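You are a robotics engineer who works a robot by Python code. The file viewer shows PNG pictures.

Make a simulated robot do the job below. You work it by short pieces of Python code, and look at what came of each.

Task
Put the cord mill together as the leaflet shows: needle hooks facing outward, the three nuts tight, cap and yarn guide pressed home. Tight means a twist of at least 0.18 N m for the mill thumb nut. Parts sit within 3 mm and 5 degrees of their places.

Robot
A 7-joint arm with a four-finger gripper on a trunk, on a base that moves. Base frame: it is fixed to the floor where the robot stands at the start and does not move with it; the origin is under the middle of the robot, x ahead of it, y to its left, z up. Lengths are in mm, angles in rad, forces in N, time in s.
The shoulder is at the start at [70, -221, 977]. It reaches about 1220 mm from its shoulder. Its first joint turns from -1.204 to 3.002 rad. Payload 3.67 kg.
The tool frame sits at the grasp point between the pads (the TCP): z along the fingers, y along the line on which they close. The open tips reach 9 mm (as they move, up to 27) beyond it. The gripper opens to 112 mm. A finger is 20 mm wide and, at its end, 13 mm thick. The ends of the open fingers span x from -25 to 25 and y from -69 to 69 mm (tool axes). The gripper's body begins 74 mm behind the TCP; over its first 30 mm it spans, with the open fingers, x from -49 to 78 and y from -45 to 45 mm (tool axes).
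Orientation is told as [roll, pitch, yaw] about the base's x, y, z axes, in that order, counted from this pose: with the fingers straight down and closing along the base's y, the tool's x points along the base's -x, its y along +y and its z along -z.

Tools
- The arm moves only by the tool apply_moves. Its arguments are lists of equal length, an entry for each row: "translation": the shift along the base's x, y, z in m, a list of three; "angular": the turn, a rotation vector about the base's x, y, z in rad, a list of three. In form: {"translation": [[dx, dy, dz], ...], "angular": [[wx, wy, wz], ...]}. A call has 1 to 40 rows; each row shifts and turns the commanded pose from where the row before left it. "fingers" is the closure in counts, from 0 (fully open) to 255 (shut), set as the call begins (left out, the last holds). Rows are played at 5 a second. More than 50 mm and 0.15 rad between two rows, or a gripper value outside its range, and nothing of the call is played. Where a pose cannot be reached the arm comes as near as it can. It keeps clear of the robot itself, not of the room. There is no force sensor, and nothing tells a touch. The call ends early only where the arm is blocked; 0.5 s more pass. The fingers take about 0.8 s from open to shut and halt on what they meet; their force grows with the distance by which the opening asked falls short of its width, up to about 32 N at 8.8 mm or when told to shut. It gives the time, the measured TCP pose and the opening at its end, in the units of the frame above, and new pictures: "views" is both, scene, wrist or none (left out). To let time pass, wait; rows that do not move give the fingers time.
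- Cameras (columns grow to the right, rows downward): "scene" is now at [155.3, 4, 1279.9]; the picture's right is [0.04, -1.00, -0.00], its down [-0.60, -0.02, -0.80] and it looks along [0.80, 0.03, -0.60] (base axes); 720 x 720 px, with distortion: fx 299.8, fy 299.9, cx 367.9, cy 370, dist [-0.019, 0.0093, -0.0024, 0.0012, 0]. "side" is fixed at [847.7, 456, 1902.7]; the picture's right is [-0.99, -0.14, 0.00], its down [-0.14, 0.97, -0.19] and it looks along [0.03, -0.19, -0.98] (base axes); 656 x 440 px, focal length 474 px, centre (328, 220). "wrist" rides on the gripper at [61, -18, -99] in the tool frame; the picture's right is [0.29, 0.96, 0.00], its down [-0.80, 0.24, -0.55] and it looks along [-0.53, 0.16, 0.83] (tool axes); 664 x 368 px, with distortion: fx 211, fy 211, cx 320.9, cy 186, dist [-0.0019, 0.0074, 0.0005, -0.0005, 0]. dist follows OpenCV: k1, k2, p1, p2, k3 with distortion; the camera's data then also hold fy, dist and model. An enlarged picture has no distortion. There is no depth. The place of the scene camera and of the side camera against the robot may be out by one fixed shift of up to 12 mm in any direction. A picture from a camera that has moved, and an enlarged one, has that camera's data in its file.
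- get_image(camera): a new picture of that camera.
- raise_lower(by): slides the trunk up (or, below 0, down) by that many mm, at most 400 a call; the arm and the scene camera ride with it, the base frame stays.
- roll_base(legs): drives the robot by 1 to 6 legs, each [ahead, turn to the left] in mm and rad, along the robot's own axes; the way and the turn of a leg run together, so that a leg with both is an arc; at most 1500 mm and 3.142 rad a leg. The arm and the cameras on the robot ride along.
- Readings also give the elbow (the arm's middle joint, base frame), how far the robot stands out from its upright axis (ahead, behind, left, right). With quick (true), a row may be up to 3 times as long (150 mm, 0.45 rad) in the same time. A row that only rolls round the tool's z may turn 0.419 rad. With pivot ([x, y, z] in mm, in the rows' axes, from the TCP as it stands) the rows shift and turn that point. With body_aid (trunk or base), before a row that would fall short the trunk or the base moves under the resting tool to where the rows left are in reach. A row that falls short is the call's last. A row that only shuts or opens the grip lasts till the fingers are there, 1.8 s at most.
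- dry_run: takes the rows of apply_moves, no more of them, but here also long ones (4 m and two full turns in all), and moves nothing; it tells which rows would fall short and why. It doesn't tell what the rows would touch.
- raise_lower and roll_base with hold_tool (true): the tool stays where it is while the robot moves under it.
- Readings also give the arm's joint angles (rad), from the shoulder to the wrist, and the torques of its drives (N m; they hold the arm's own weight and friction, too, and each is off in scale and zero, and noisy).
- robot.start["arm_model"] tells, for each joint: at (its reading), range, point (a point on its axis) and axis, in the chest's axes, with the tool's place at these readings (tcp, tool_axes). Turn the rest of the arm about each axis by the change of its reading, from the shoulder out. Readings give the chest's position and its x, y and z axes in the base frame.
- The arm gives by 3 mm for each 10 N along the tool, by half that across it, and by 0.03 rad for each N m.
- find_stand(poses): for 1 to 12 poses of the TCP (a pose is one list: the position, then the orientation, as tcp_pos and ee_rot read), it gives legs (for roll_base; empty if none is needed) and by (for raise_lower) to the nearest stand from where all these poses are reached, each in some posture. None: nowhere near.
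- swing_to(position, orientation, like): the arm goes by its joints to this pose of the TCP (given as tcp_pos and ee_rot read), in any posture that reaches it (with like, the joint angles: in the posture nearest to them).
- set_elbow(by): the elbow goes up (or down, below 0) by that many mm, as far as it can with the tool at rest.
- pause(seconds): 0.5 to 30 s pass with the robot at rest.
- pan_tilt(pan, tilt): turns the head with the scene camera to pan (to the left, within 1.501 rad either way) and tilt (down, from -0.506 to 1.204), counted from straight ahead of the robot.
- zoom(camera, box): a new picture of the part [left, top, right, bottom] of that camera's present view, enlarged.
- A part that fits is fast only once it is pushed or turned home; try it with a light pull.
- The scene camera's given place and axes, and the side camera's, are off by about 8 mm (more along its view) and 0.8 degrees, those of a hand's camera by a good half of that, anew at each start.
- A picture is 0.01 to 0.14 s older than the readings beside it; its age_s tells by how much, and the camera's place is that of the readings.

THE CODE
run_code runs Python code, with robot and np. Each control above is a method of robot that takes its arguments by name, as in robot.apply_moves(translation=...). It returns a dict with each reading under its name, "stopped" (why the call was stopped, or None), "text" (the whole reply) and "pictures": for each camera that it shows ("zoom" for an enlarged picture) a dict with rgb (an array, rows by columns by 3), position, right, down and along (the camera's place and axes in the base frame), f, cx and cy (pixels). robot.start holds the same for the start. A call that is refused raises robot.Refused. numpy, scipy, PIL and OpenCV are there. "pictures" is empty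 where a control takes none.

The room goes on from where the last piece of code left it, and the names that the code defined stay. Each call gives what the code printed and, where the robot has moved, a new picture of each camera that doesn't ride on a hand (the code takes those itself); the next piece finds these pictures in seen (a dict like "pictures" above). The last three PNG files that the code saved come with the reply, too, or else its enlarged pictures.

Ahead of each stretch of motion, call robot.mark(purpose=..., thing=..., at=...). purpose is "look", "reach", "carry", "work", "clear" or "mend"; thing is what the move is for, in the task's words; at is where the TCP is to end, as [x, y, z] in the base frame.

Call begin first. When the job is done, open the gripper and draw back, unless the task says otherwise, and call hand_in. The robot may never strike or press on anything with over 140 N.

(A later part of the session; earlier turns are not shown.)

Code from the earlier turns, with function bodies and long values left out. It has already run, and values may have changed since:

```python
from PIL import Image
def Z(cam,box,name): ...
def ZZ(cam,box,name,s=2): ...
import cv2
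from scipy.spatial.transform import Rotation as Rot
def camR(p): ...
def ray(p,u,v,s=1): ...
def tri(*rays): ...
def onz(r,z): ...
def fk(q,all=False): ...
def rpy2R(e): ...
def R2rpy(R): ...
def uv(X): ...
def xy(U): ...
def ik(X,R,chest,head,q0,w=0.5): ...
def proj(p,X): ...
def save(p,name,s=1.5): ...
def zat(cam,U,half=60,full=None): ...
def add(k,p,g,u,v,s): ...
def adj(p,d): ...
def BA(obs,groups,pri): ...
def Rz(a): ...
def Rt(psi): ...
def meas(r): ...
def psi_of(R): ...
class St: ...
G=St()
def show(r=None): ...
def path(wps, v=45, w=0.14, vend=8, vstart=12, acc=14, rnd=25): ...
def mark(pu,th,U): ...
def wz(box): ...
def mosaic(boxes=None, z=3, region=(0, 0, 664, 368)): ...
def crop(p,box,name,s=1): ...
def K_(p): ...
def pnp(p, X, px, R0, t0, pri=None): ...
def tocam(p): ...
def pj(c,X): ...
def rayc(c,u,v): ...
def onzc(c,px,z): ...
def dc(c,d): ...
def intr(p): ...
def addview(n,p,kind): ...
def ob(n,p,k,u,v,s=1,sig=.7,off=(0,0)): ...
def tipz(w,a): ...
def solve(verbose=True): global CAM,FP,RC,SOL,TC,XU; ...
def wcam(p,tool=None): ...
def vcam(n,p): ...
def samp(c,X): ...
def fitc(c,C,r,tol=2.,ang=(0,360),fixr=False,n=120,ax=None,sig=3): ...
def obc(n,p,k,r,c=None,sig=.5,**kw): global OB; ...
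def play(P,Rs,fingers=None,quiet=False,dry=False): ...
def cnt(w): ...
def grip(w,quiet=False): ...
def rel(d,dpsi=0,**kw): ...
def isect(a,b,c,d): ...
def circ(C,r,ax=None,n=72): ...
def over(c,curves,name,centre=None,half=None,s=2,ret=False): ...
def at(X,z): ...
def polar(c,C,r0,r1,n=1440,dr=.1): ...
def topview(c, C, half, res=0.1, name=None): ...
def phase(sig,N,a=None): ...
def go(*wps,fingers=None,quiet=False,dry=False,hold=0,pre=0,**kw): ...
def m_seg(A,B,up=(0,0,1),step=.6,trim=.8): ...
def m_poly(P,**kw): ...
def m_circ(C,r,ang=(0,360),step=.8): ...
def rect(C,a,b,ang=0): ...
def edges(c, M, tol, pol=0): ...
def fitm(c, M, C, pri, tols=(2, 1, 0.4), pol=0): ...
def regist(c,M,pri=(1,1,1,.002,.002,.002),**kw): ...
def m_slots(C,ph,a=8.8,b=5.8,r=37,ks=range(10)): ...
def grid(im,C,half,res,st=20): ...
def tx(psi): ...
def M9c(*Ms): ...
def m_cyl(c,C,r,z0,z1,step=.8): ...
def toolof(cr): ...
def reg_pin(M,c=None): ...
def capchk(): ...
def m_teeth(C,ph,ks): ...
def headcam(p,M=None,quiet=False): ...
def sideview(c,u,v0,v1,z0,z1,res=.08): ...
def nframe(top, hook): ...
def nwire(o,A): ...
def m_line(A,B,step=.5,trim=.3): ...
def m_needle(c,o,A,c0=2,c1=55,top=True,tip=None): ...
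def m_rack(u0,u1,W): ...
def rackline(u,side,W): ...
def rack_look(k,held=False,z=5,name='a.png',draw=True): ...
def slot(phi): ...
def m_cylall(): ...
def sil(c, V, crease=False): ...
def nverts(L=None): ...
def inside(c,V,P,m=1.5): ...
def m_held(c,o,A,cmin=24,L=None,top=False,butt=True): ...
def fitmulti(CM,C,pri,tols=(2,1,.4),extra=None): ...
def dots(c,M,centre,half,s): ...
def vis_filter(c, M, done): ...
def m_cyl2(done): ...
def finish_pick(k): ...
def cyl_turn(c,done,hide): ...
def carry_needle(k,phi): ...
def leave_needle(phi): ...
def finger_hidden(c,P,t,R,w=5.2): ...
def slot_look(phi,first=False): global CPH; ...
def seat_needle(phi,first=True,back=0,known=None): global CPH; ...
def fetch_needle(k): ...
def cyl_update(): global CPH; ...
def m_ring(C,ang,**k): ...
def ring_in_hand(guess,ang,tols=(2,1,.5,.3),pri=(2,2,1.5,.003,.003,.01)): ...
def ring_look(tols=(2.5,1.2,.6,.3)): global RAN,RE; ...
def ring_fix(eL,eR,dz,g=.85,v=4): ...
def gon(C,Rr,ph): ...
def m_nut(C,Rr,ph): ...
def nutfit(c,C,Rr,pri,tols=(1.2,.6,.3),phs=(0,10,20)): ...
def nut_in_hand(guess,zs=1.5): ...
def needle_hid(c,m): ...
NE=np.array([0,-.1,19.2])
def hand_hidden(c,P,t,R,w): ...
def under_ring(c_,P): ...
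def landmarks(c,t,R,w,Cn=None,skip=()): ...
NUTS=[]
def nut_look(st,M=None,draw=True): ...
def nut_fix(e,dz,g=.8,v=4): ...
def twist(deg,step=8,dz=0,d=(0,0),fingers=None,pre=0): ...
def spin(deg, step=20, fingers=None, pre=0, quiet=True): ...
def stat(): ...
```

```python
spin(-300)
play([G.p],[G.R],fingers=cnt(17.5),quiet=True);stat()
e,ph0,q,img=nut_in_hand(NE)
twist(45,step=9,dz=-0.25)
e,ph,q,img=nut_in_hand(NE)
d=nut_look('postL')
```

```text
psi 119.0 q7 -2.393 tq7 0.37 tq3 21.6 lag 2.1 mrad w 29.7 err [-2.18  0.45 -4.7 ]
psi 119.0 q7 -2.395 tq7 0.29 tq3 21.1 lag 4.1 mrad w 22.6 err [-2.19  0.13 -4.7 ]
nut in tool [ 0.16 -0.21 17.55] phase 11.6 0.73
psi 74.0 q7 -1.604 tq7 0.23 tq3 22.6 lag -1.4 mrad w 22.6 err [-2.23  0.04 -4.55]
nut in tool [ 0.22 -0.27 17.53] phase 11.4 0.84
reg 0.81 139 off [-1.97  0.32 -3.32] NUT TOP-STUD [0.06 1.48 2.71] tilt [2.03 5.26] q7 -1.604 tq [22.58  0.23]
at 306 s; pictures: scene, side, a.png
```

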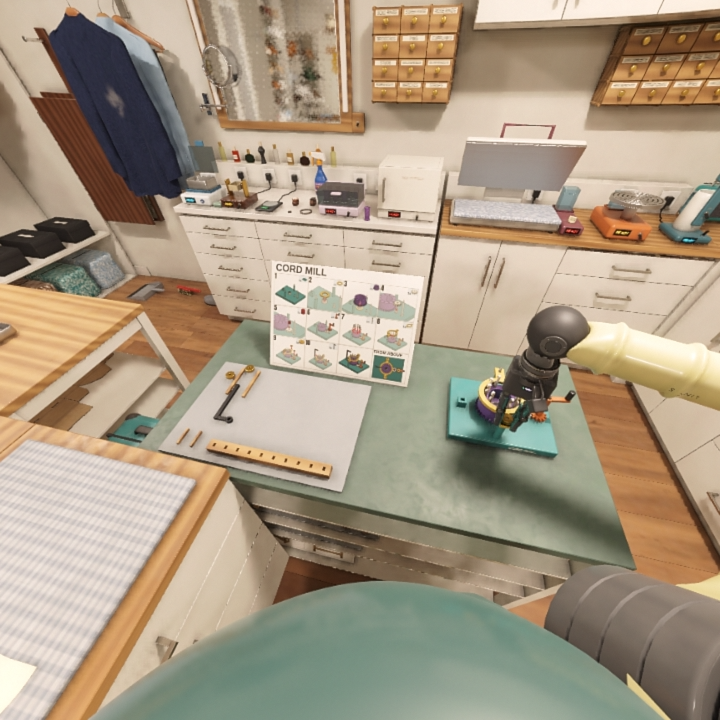

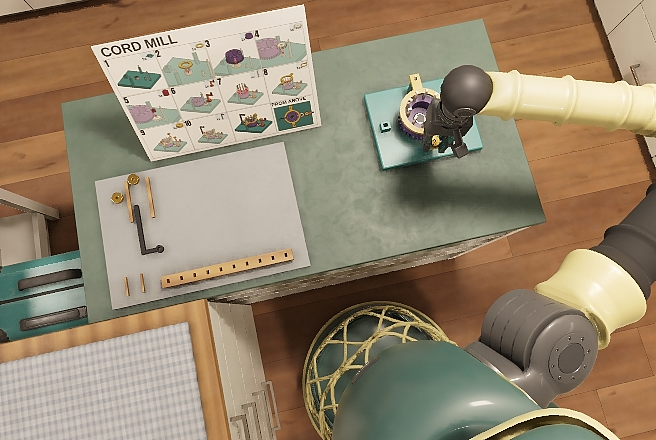

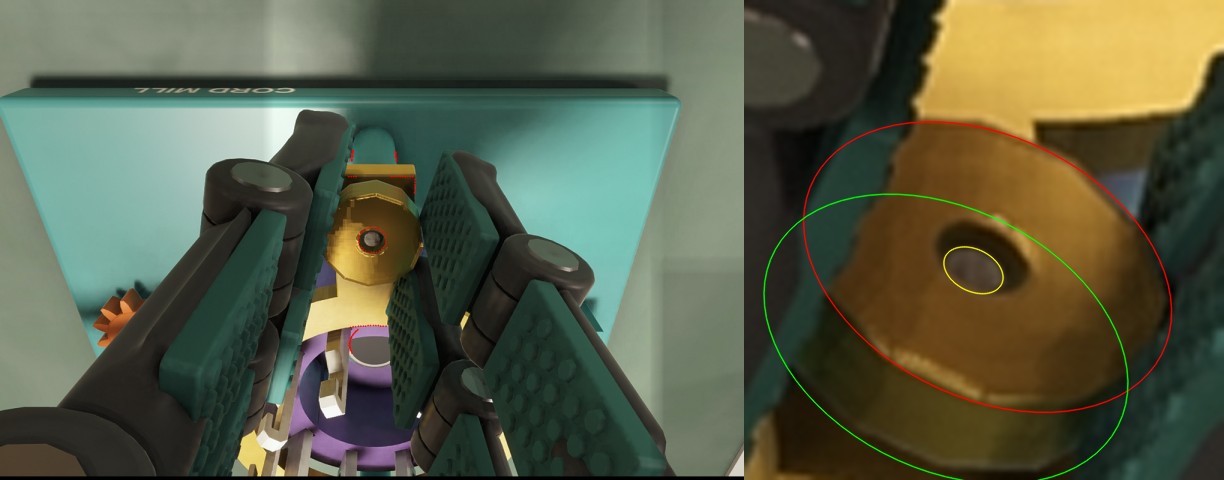

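```python
def run_down(step=50,lim=2.86,dzr=-1.7/360,lagmax=8):
    global ph0
    while True:
        room=np.degrees(lim-G.r['joint angles'][6])
        if room<8: print('wrist at its end');return False
        s=min(step,room);twist(s,step=8.5,dz=dzr*s)
        p,R=meas(G.r);lag=Rot.from_matrix(R@G.R.T).as_rotvec()[2]*1e3
        e,ph,q,img=nut_in_hand(NE);sl=(ph-ph0+15)%30-15
        if lag>lagmax or abs(sl)>2.5: print('TIGHT? lag',lag,'slip',sl);return True
NE=np.array([0,-.1,17.8])
run_down()
d=nut_look('postL')
```

```text
psi 24.0 q7 -0.735 tq7 0.14 tq3 21.1 lag 1.2 mrad w 22.6 err [-2.29  0.17 -4.51]
nut in tool [ 0.21 -0.25 17.53] phase 11.4 0.89
psi -26.0 q7 0.143 tq7 0.30 tq3 24.2 lag -0.3 mrad w 22.6 err [-2.1   0.1  -4.38]
nut in tool [-1.99  0.26 20.78] phase 10.3 0.68
psi -76.0 q7 1.018 tq7 0.50 tq3 24.5 lag -5.6 mrad w 22.6 err [-2.1   0.1  -4.14]
nut in tool [-1.11  0.26 19.61] phase 10.9 0.8
psi -126.0 q7 1.892 tq7 0.27 tq3 22.2 lag -3.0 mrad w 22.6 err [-2.1   0.1  -4.01]
nut in tool [-2.1   0.85 21.74] phase 10.6 0.59
psi -176.0 q7 2.759 tq7 0.49 tq3 24.1 lag -1.3 mrad w 22.6 err [-1.71  0.28 -3.57]
nut in tool [-1.79  0.58 20.93] phase 10.1 0.72
wrist at its end
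reg 0.92 437 off [-1.99 -0.87 -5.14] NUT TOP-STUD [0.03 0.12 1.11] tilt [-3.78  3.41] q7 2.759 tq [24.15  0.49]
at 314 s; pictures: scene, side, a.png
```

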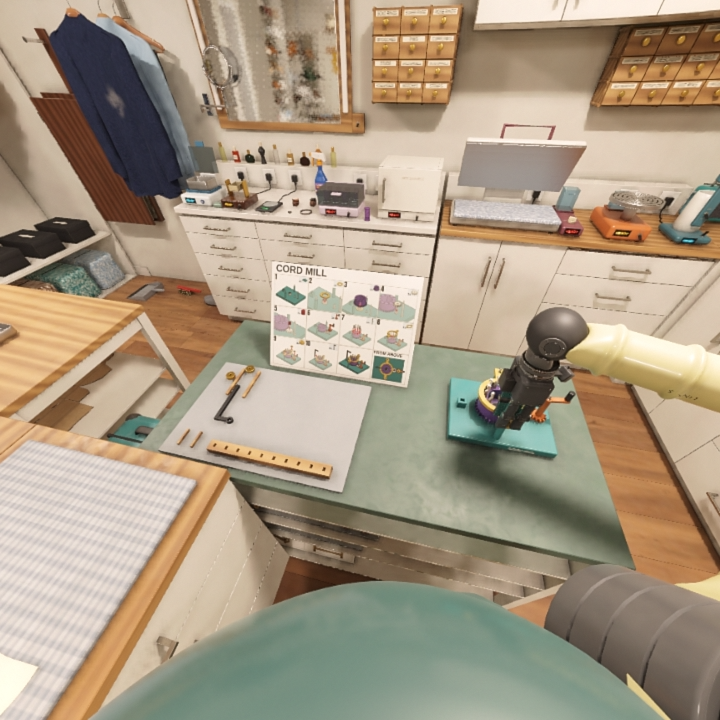

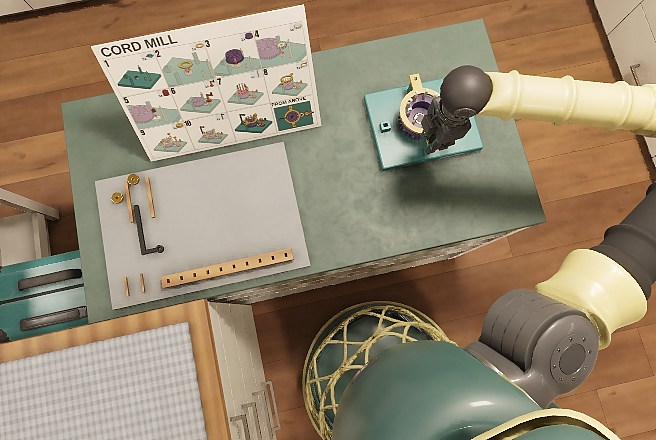

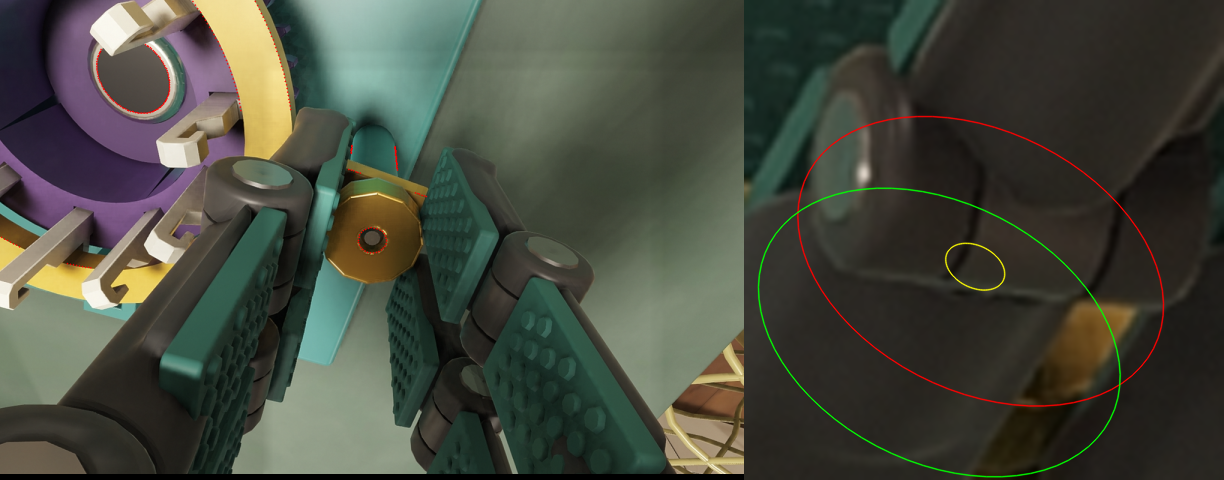

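```python
def nut_crop():
    t,R=meas(G.r);p=robot.zoom(camera='wrist',box=[287,130,347,190])['pictures']['zoom'];return p['rgb']
crops=[nut_crop()]
def regrip(deg,w=17.5,dz=0):
    global ph0
    play([G.p+(0,0,dz)],[G.R],fingers=cnt(30),quiet=True)
    spin(-deg)
    play([G.p],[G.R],fingers=cnt(w),quiet=True);stat()
    e,ph0,q,img=nut_in_hand(NE)
regrip(300,dz=0.5)
crops.append(nut_crop())
tight=run_down(step=60,dzr=-1.1/360)
crops.append(nut_crop())
d=nut_look('postL')
Image.fromarray(np.hstack([cv2.resize(c,(500,500)) for c in crops])).save('b.png')
```

```text
psi 124.0 q7 -2.485 tq7 0.35 tq3 20.6 lag 2.9 mrad w 29.5 err [-2.91  0.51 -3.97]
psi 124.0 q7 -2.485 tq7 0.23 tq3 20.5 lag 2.9 mrad w 23.0 err [-1.97 -0.7  -2.97]
nut in tool [ 0.08 -0.2  19.01] phase 13.2 0.82
psi 64.0 q7 -1.433 tq7 0.28 tq3 22.5 lag 3.1 mrad w 22.8 err [-1.73 -0.89 -2.99]
nut in tool [ 0.13 -0.25 19.13] phase 17.2 0.82
TIGHT? lag 3.0859271768708596 slip 4.035345099662802
reg 0.86 163 off [-1.72 -0.01 -2.94] NUT TOP-STUD [0.23 1.09 3.63] tilt [-2.2  1.4] q7 -1.433 tq [22.54  0.28]
at 320 s; pictures: scene, side, a.png, b.png
```

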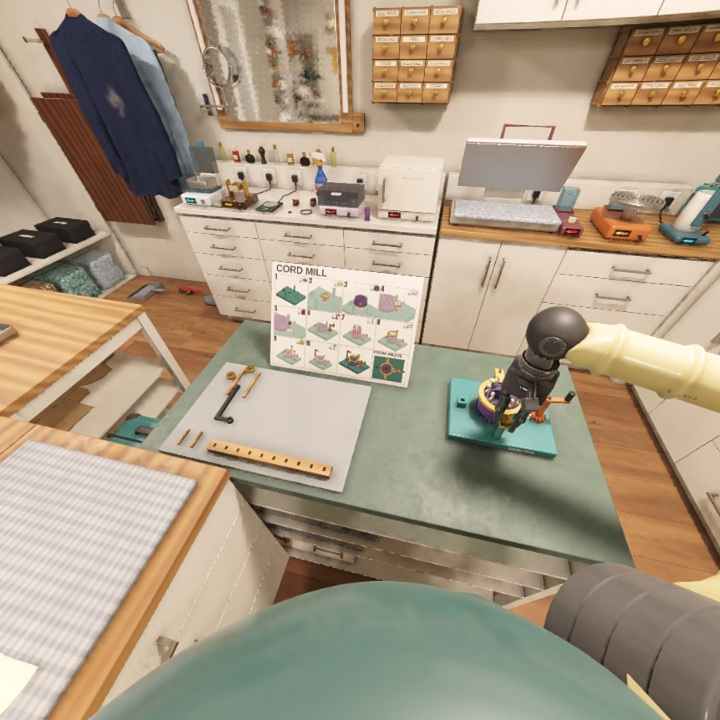

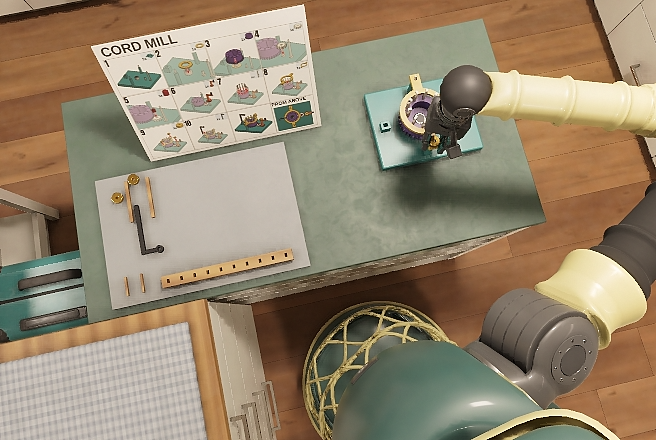

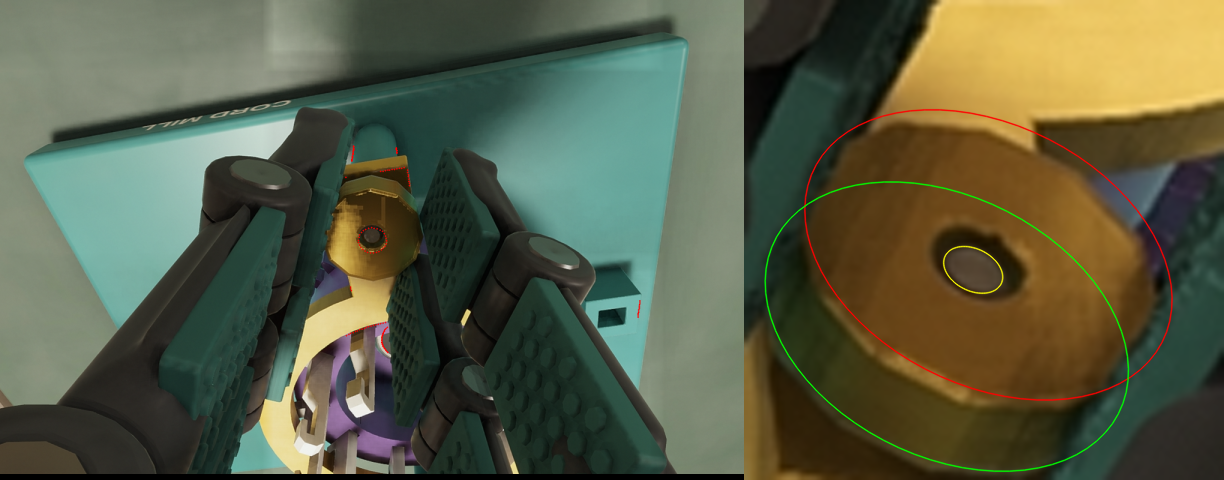

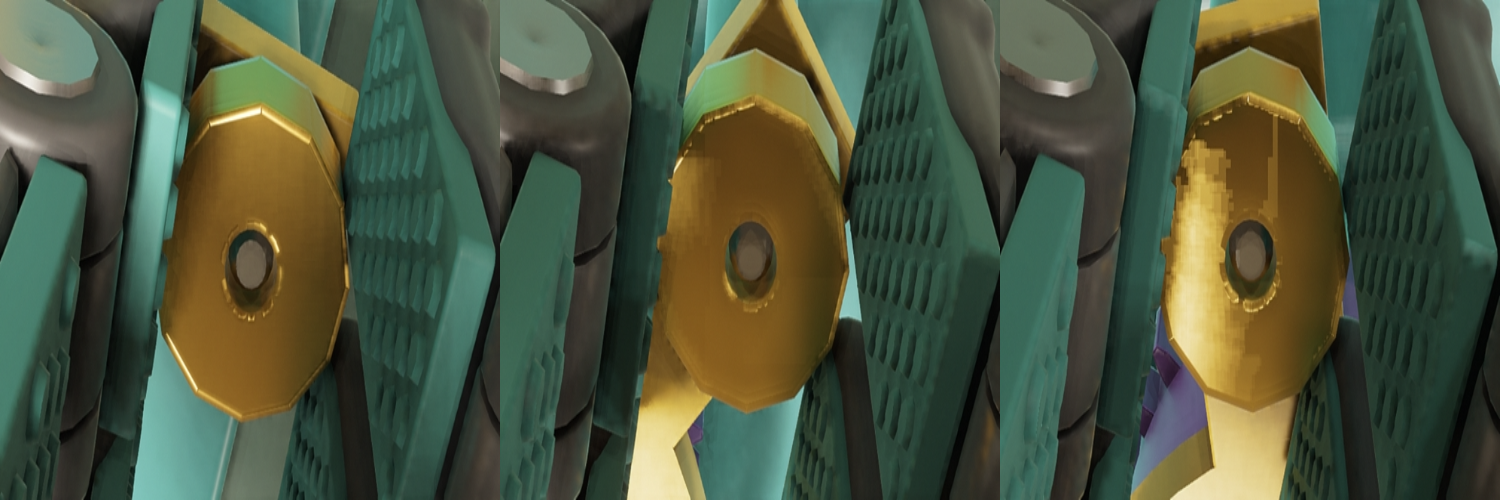

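```python
twist(6,step=3)
e,ph,q,img=nut_in_hand(NE)
crops=[nut_crop()]
```

```text
psi 58.0 q7 -1.328 tq7 0.07 tq3 22.0 lag -0.2 mrad w 22.8 err [-1.91 -0.82 -2.99]
nut in tool [ 0.19 -0.24 19.02] phase 17.7 0.84
at 321 s; pictures: scene, side, 1118_zoom.png, 1119_zoom.png, 1120_zoom.png
```

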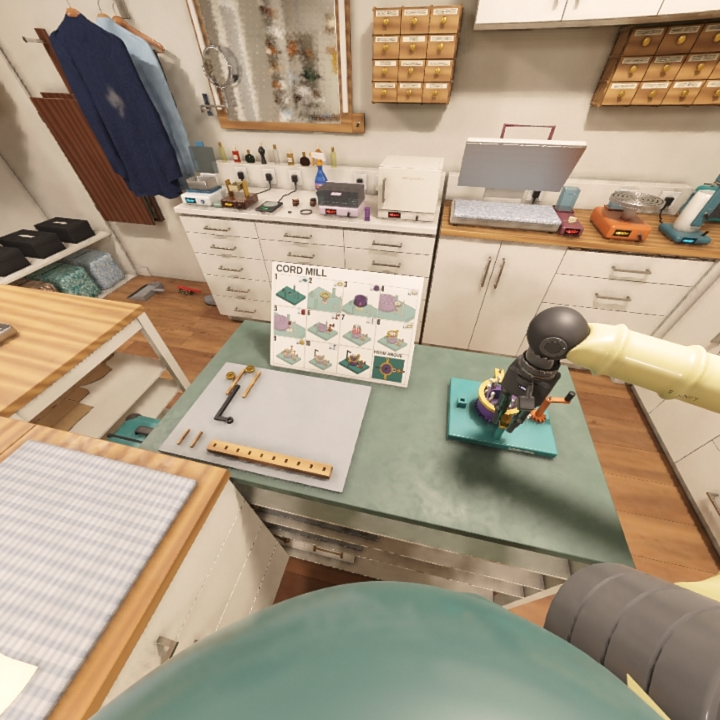

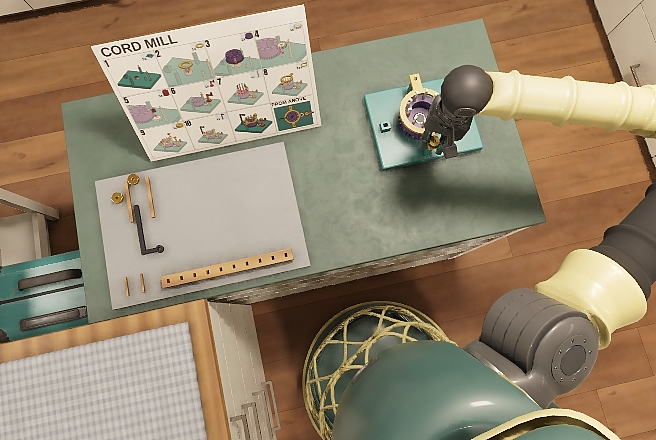

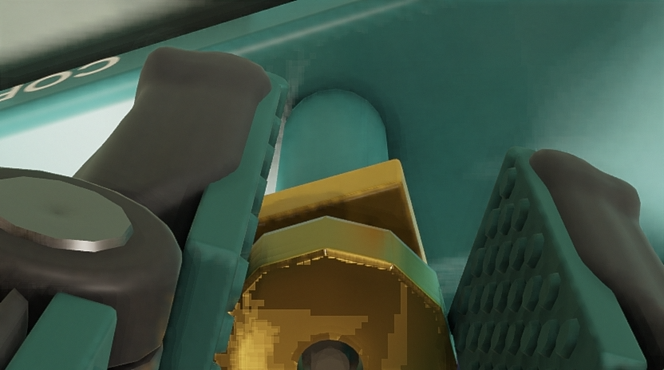

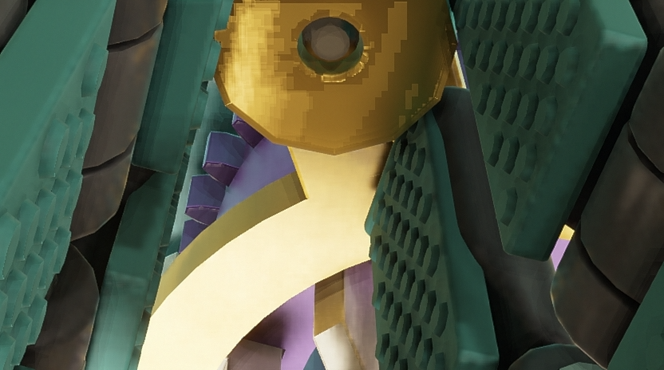

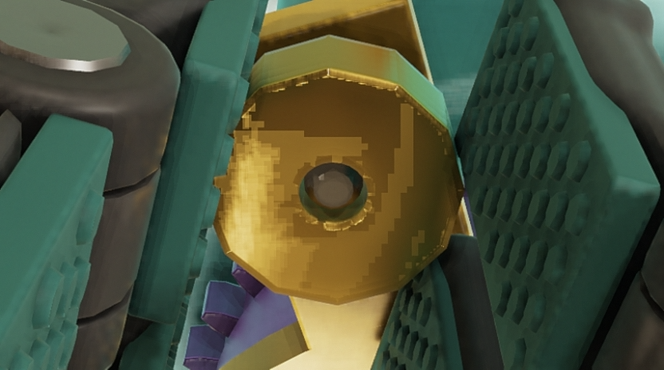

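```python
def run_down(step=50,lim=2.86,dzr=-.9/360,lagmax=8,slmax=6):
    global ph0
    while True:
        room=np.degrees(lim-G.r['joint angles'][6])
        if room<8: print('wrist at its end');return False
        s=min(step,room);twist(s,step=8.5,dz=dzr*s)
        p,R=meas(G.r);lag=Rot.from_matrix(R@G.R.T).as_rotvec()[2]*1e3
        e,ph,q,img=nut_in_hand(NE);sl=(ph-ph0+8)%30-8;ph0=ph
        if lag>lagmax or abs(sl)>slmax or G.r['joint torques'][6]>.7: print('TIGHT? lag',lag,'slip',sl);return True
ph0=17.7;NE=np.array([0.1,-.2,19.0])
tight=run_down(step=44)
d=nut_look('postL')
```

```text
psi 14.0 q7 -0.560 tq7 0.27 tq3 21.5 lag -2.2 mrad w 22.4 err [-1.91 -0.82 -2.98]
nut in tool [ 0.23 -0.25 18.99] phase 17.7 0.92
psi -30.0 q7 0.204 tq7 0.29 tq3 21.6 lag 1.5 mrad w 22.4 err [-1.88 -0.73 -2.97]
nut in tool [ 0.1  -0.26 19.09] phase 18.5 0.81
psi -74.0 q7 0.976 tq7 0.23 tq3 22.0 lag -0.5 mrad w 22.4 err [-1.88 -0.73 -2.96]
nut in tool [-1.16  0.29 21.33] phase 19.0 0.74
psi -118.0 q7 1.740 tq7 0.37 tq3 21.3 lag 5.4 mrad w 22.4 err [-1.73  1.67 -2.95]
nut in tool [-1.81  0.4  22.15] phase 18.5 0.78
psi -162.0 q7 2.517 tq7 0.20 tq3 21.2 lag -2.7 mrad w 22.4 err [-1.63  1.63 -2.84]
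nut in tool [-1.8   0.33 22.36] phase 19.3 0.67
psi -181.7 q7 2.850 tq7 0.32 tq3 22.3 lag 5.3 mrad w 22.4 err [-1.63  1.63 -2.79]
nut in tool [-1.68  0.58 22.5 ] phase 20.0 0.78
wrist at its end
reg 0.82 480 off [-1.88 -0.86 -4.21] NUT TOP-STUD [0.02 0.02 0.56] tilt [-4.04  2.63] q7 2.85 tq [22.3   0.32]
at 330 s; pictures: scene, side, a.png
```

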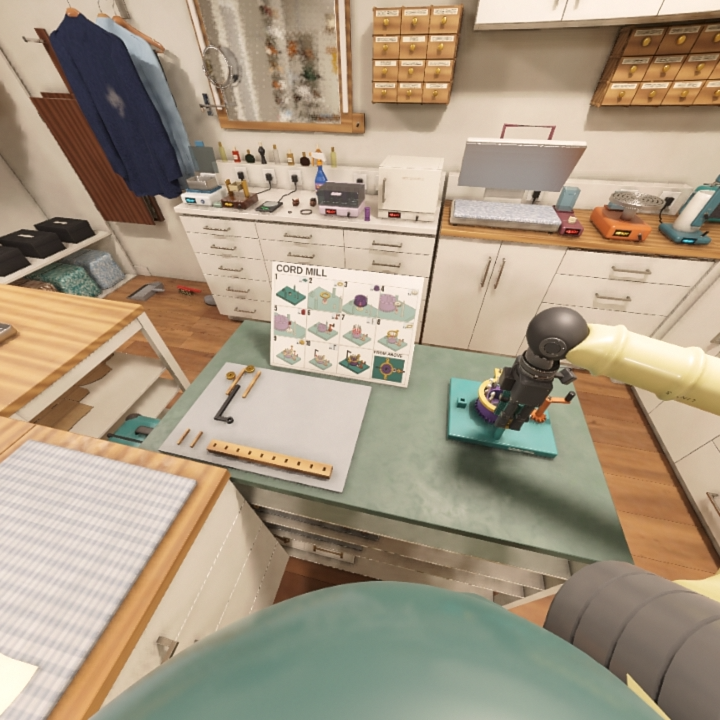

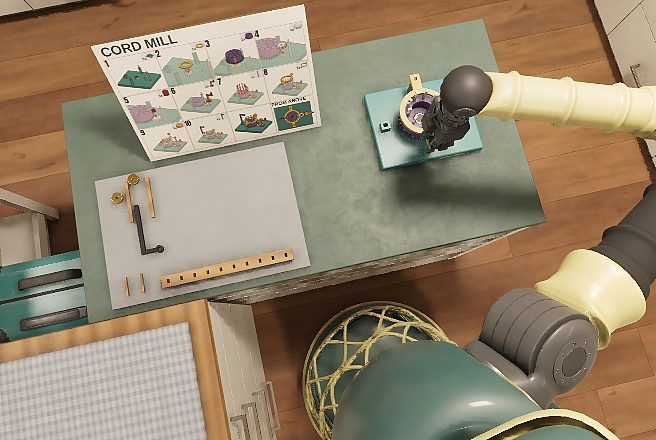

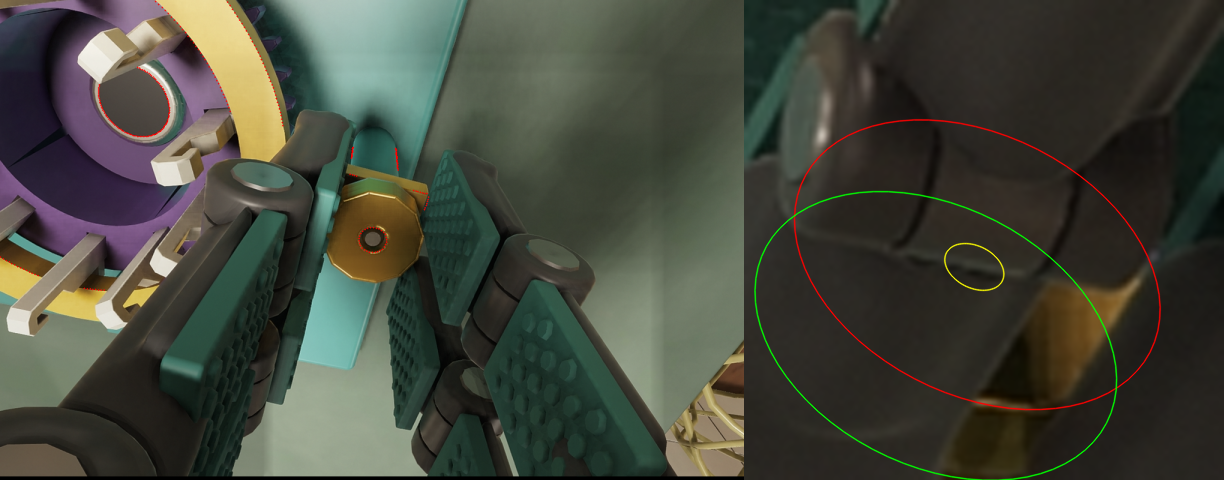

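```python
regrip(300,dz=0.3)
tight=run_down(step=76,slmax=5)
d=nut_look('postL')
```

```text
psi 118.3 q7 -2.393 tq7 0.53 tq3 20.6 lag 7.5 mrad w 29.5 err [-2.2  -1.04 -2.69]
psi 118.3 q7 -2.382 tq7 0.28 tq3 19.6 lag -0.5 mrad w 22.0 err [-2.51  0.15 -2.19]
nut in tool [ 0.26 -0.21 20.89] phase 19.8 0.78
psi 42.3 q7 -1.056 tq7 0.28 tq3 21.8 lag -1.0 mrad w 22.0 err [-2.7   0.22 -2.3 ]
nut in tool [ 0.24 -0.23 20.86] phase 19.6 0.78
psi -33.7 q7 0.267 tq7 0.29 tq3 22.4 lag 4.3 mrad w 22.0 err [-2.53  0.37 -2.21]
nut in tool [ 0.13 -0.23 20.74] phase 20.7 0.88
psi -109.7 q7 1.592 tq7 0.27 tq3 19.4 lag 8.7 mrad w 22.4 err [-1.87  0.44 -2.52]
nut in tool [-0.89  0.11 21.85] phase 27.5 0.82
TIGHT? lag 8.703614455081611 slip 6.856722858909464
reg 0.87 537 off [-1.96 -1.66 -2.31] NUT TOP-STUD [ 0.03 -0.63  2.19] tilt [-13.39   8.61] q7 1.592 tq [19.38  0.27]
at 341 s; pictures: scene, side, a.png
```

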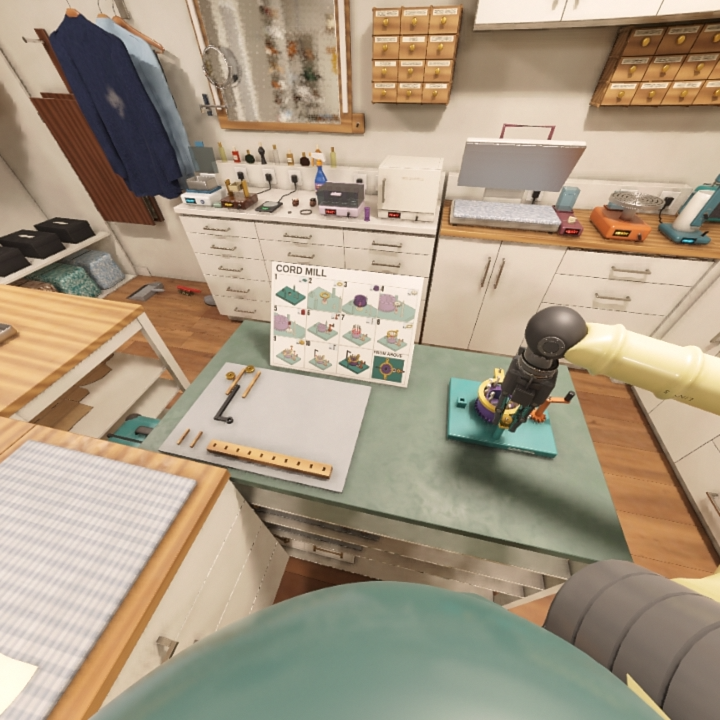

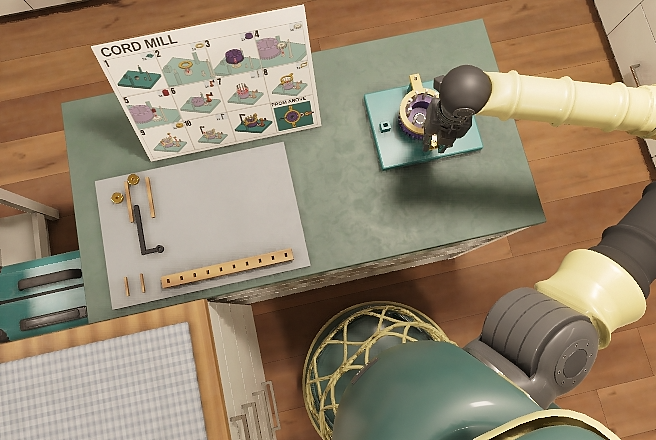

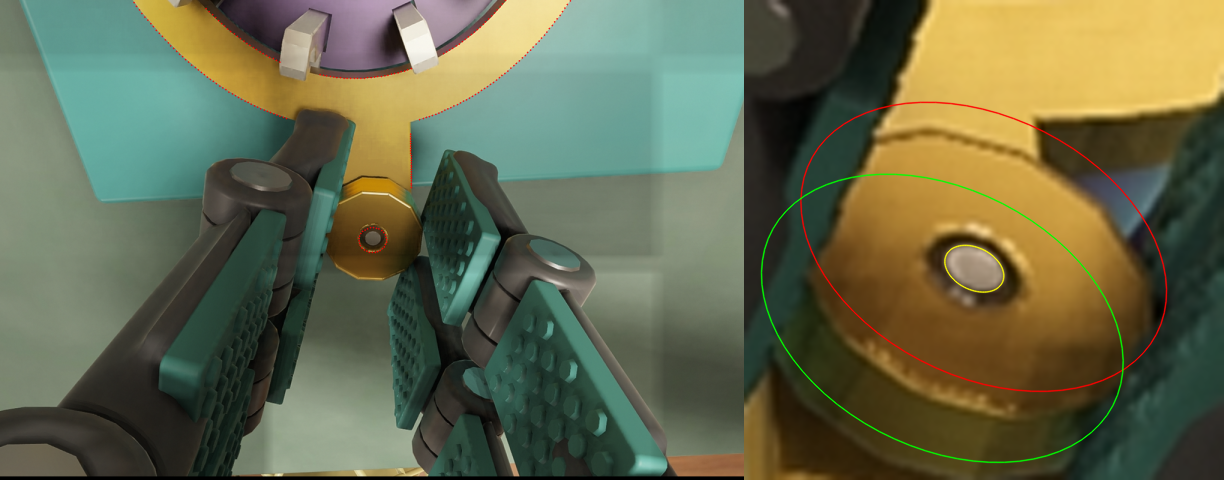

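```python
def twist_state(st):
    M=mosaic(z=4,region=(110,0,600,260));c=wcam(M);t,R=M['tool'];w=G.r['grip_width'];cr=c;t2,R2=t,R
    for tols in((3,1.5),(1.2,.6,.3),(.8,.4,.25)):
        m=landmarks(cr,t2,R2,w,t2+R2@NE,NUTS);cr,x,q=regist(cr,m,pri=(2,2,2,.002,.002,.01),tols=tols);t2,R2=toolof(cr)
    lagv=Rot.from_matrix(R2@G.R.T).as_rotvec()*1e3
    e,ph,qn,img=nut_in_hand(NE)
    lr=Rot.from_matrix(R@G.R.T).as_rotvec()[2]*1e3
    print('  psi %.1f  seen lag %.1f (tilt %.1f %.1f) read lag %.1f  nut abs phase %.1f  tq7 %.2f reg %.2f n %d'%(G.psi,lagv[2],lagv[0],lagv[1],lr,(psi_of(R2)+ph)%30,G.r['joint torques'][6],q,len(m)))
    return lagv[2],(psi_of(R2)+ph)%30
NE=np.array([0.15,-.2,20.8])
for i in range(2): twist_state('postL')
print([robot.get_image(camera='wrist').get('joint torques') for i in range(2)])
```

```text
nut in tool [-0.86  0.09 21.78] phase 27.6 0.79
  psi -109.7  seen lag 12.4 (tilt 11.0 15.3) read lag 8.7  nut abs phase 8.6  tq7 0.27 reg 0.88 n 532
nut in tool [-0.85  0.09 21.76] phase 27.7 0.8
  psi -109.7  seen lag 12.4 (tilt 11.1 15.2) read lag 8.7  nut abs phase 8.7  tq7 0.27 reg 0.88 n 531
[None, None]
at 341 s; pictures: 1197_zoom.png, 1198_zoom.png, 1199_zoom.png
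```

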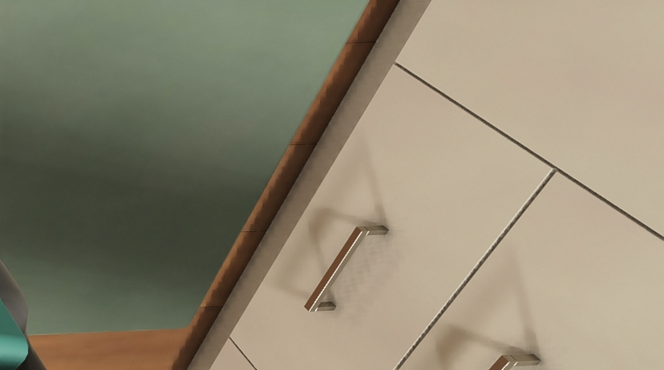

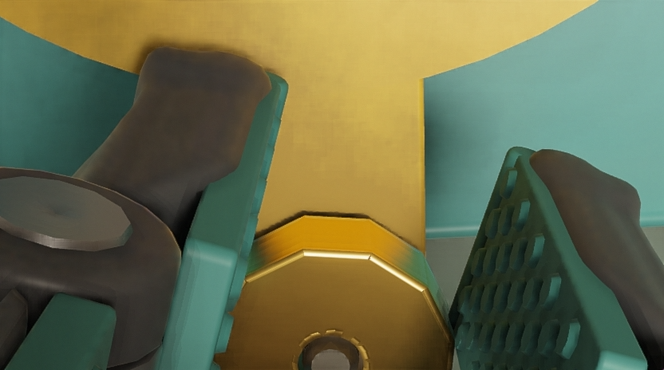

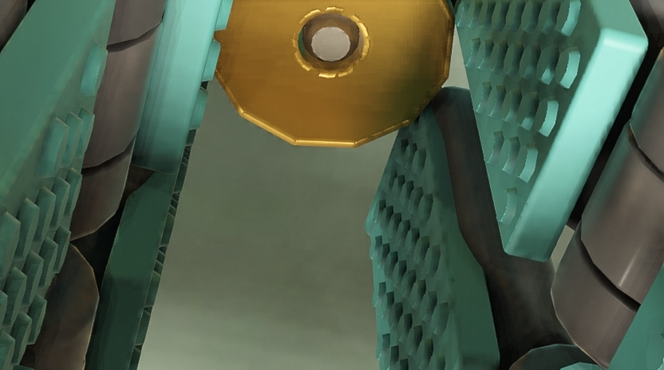

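```python
twist(6,step=2,fingers=cnt(15),pre=1)
twist_state('postL')
```

```text
psi -115.7 q7 1.698 tq7 0.45 tq3 21.0 lag 7.4 mrad w 22.4 err [-1.93  0.57 -2.62]
nut in tool [-0.91  0.06 21.94] phase 27.9 0.8
  psi -115.7  seen lag 7.9 (tilt 10.8 11.6) read lag 7.4  nut abs phase 2.7  tq7 0.45 reg 0.88 n 545
at 343 s; pictures: scene, side, 1211_zoom.png, 1212_zoom.png, 1213_zoom.png
```

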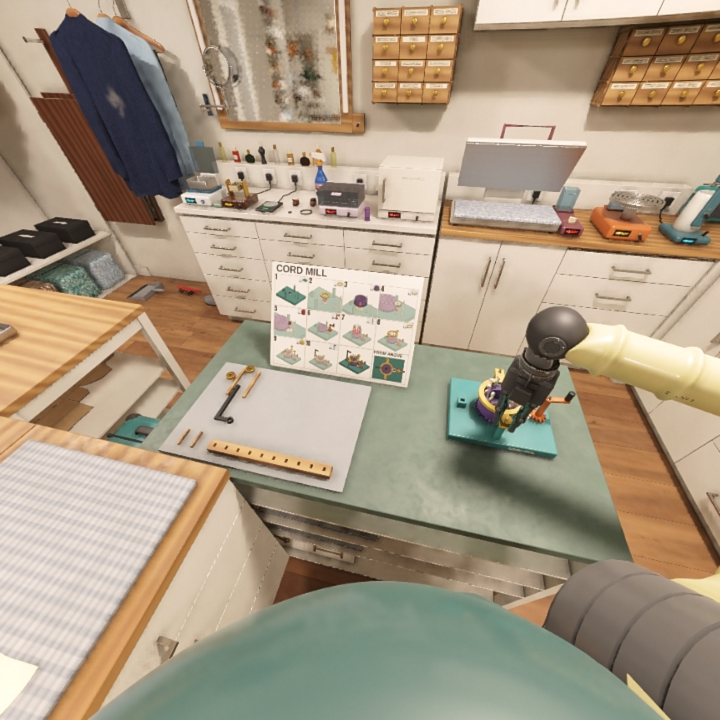

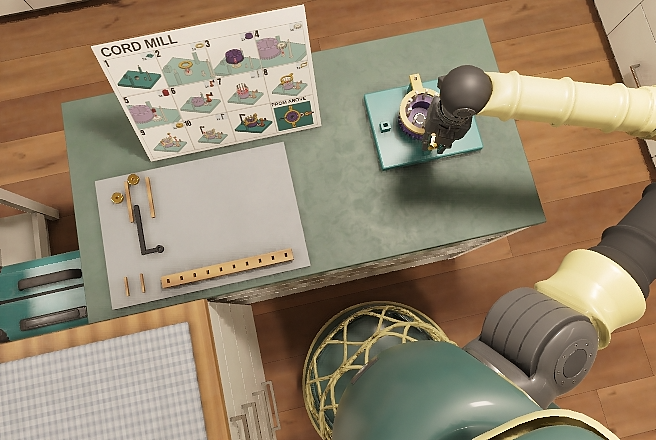

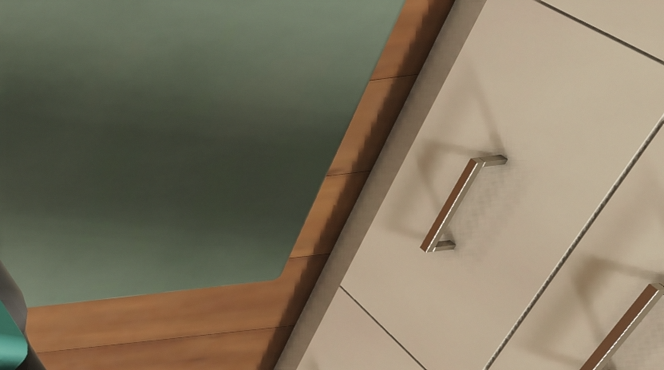

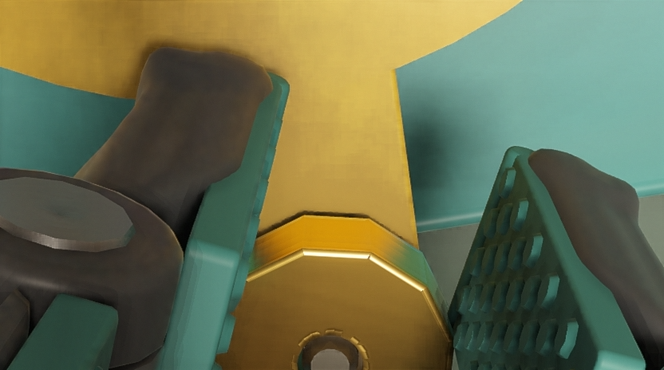

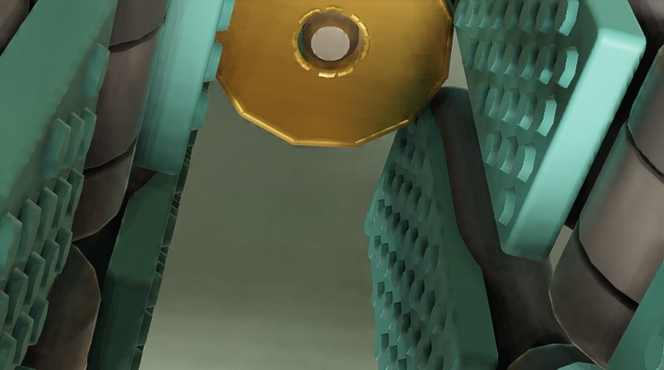

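```python
def tighten(st,step=12,n=5,lagstop=17):
    prev=None;lag,prev=twist_state(st)
    for i in range(n):
        if G.r['joint angles'][6]+np.radians(step)>2.9: print('wrist end');break
        twist(step,step=4)
        lag,ab=twist_state(st);mv=(prev-ab+5)%30-5;prev=ab;print('   nut turned %.1f of %d'%(mv,step))
        if mv<.5*step or lag>lagstop: return True
    return False
tighten('postL')
Image.fromarray(nut_crop()).save('b.png')
```

```text
nut in tool [-0.92  0.07 21.96] phase 28.0 0.79
  psi -115.7  seen lag 7.9 (tilt 10.8 11.7) read lag 7.4  nut abs phase 2.8  tq7 0.45 reg 0.88 n 546
psi -127.7 q7 1.908 tq7 0.57 tq3 21.6 lag 6.9 mrad w 22.4 err [-2.02  0.6  -2.62]
nut in tool [-1.88  0.56 23.76] phase 27.8 0.73
  psi -127.7  seen lag 4.8 (tilt 10.3 17.5) read lag 6.9  nut abs phase 20.4  tq7 0.57 reg 0.78 n 542
   nut turned 12.3 of 12
psi -139.7 q7 2.108 tq7 0.35 tq3 20.9 lag 15.3 mrad w 22.4 err [-2.02  0.6  -2.62]
nut in tool [-2.04  0.29 23.82] phase 27.4 0.72
  psi -139.7  seen lag -0.4 (tilt 12.9 7.9) read lag 15.3  nut abs phase 7.7  tq7 0.35 reg 0.77 n 611
   nut turned 12.7 of 12
psi -151.7 q7 2.325 tq7 0.50 tq3 23.1 lag 8.7 mrad w 22.4 err [-1.98  0.7  -2.62]
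nut in tool [-1.92  0.21 23.77] phase 28.0 0.72
  psi -151.7  seen lag 9.6 (tilt 11.0 7.4) read lag 8.7  nut abs phase 26.9  tq7 0.50 reg 0.87 n 551
   nut turned 10.9 of 12
psi -163.7 q7 2.527 tq7 0.61 tq3 23.2 lag 16.2 mrad w 22.4 err [-1.98  0.7  -2.62]
nut in tool [-1.66  0.37 23.5 ] phase 29.0 0.75
  psi -163.7  seen lag 16.5 (tilt 10.6 2.8) read lag 16.2  nut abs phase 16.3  tq7 0.61 reg 0.92 n 489
   nut turned 10.6 of 12
psi -175.7 q7 2.735 tq7 0.49 tq3 23.2 lag 13.6 mrad w 22.4 err [-1.98  0.7  -2.52]
nut in tool [-1.87  0.61 24.3 ] phase 0.5 0.66
  psi -175.7  seen lag 19.0 (tilt 0.3 8.4) read lag 13.6  nut abs phase 6.0  tq7 0.49 reg 0.90 n 451
   nut turned 10.3 of 12
at 347 s; pictures: scene, side, b.png
```

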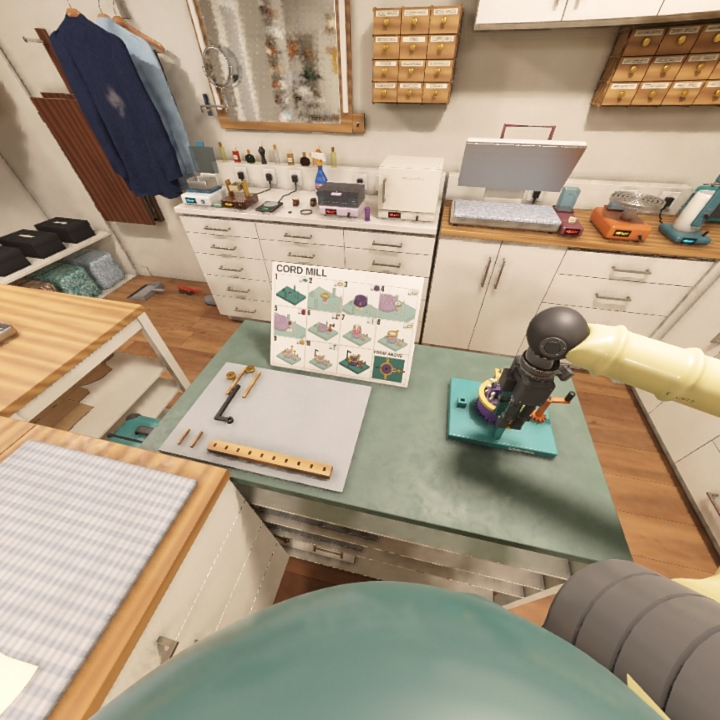

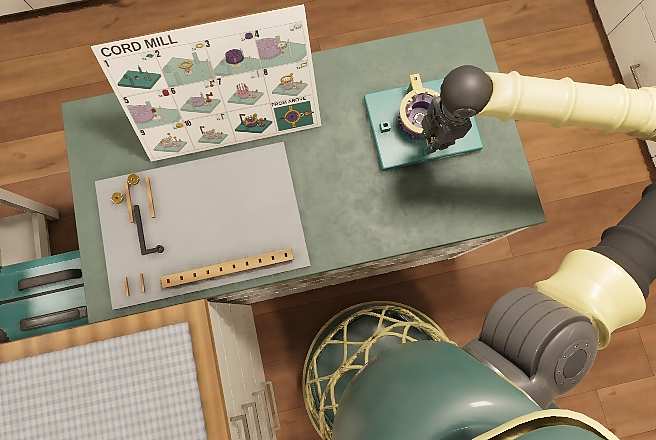

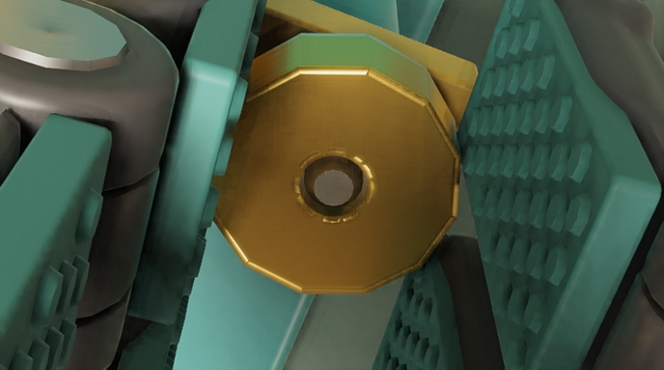

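```python
twist(10,step=3.4,fingers=255,pre=1)
l1,a1=twist_state('postL')
tq=[robot.pause(seconds=0.5) for i in range(2)]
print([ (r['joint torques'][6],r['joint angles'][6]) for r in tq])
Image.fromarray(nut_crop()).save('b.png')
```

```text
psi -185.7 q7 2.909 tq7 0.56 tq3 21.8 lag 15.2 mrad w 23.2 err [-1.98  0.7  -2.52]
nut in tool [-1.82  0.14 23.77] phase 1.8 0.73
  psi -185.7  seen lag 6.0 (tilt 6.7 6.4) read lag 15.2  nut abs phase 26.5  tq7 0.56 reg 0.84 n 546
[(0.56, 2.913), (0.44, 2.913)]
at 350 s; pictures: scene, side, b.png
```

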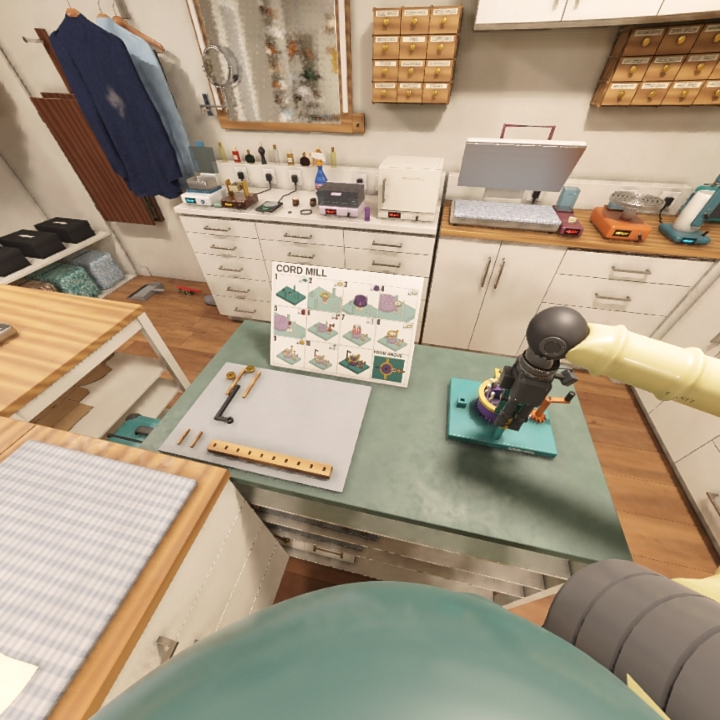

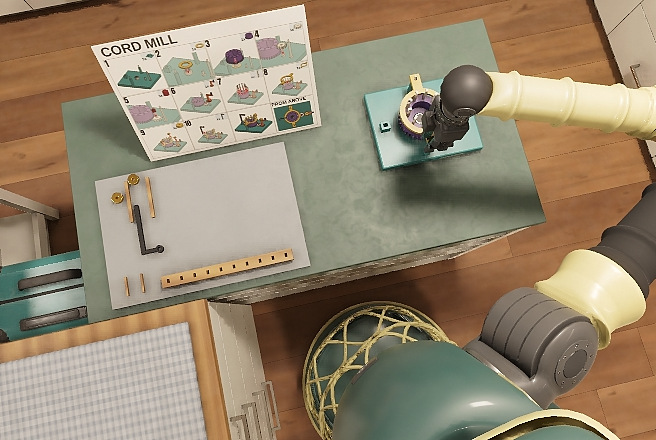

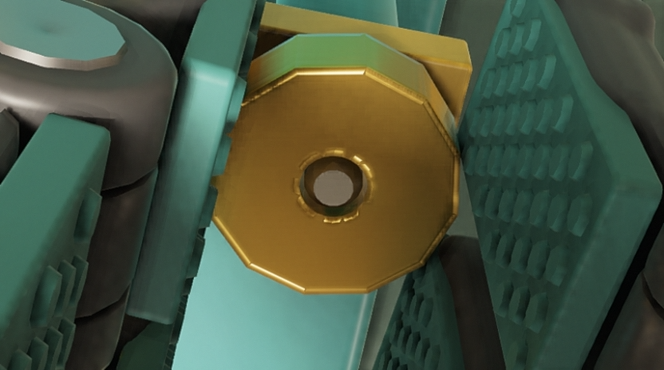

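```python
def wimg():
    M=mosaic(z=3,region=(60,0,640,300));return M,wcam(M)
Ma,ca=wimg();print({k:(v.shape if hasattr(v,'shape') else v) for k,v in Ma.items() if k!='tool'})
play([G.p],[G.R],fingers=cnt(30),quiet=True);stat()
Mb,cb=wimg()
l2,a2=twist_state('postL')
Image.fromarray(nut_crop()).save('b.png')
```

```text
{'position': (3,), 'right': (3,), 'down': (3,), 'along': (3,), 'f': 634.0, 'cx': 778.9, 'cy': 557.0, 'rgb': (897, 1726, 3), 'cmd': (array([ 633.64, -184.67,  921.42]), array([[-1. ,  0.1,  0. ],
       [ 0.1,  1. ,  0. ],
       [ 0. ,  0. , -1. ]])), 'w': 23.2}
psi -185.7 q7 2.918 tq7 0.34 tq3 20.2 lag 3.2 mrad w 30.2 err [-2.03 -0.57 -2.22]
nut in tool [-1.79  1.11 24.14] phase 2.1 0.68
  psi -185.7  seen lag -26.6 (tilt 5.8 4.8) read lag 3.2  nut abs phase 24.9  tq7 0.34 reg 0.67 n 596
at 350 s; pictures: scene, side, b.png
```

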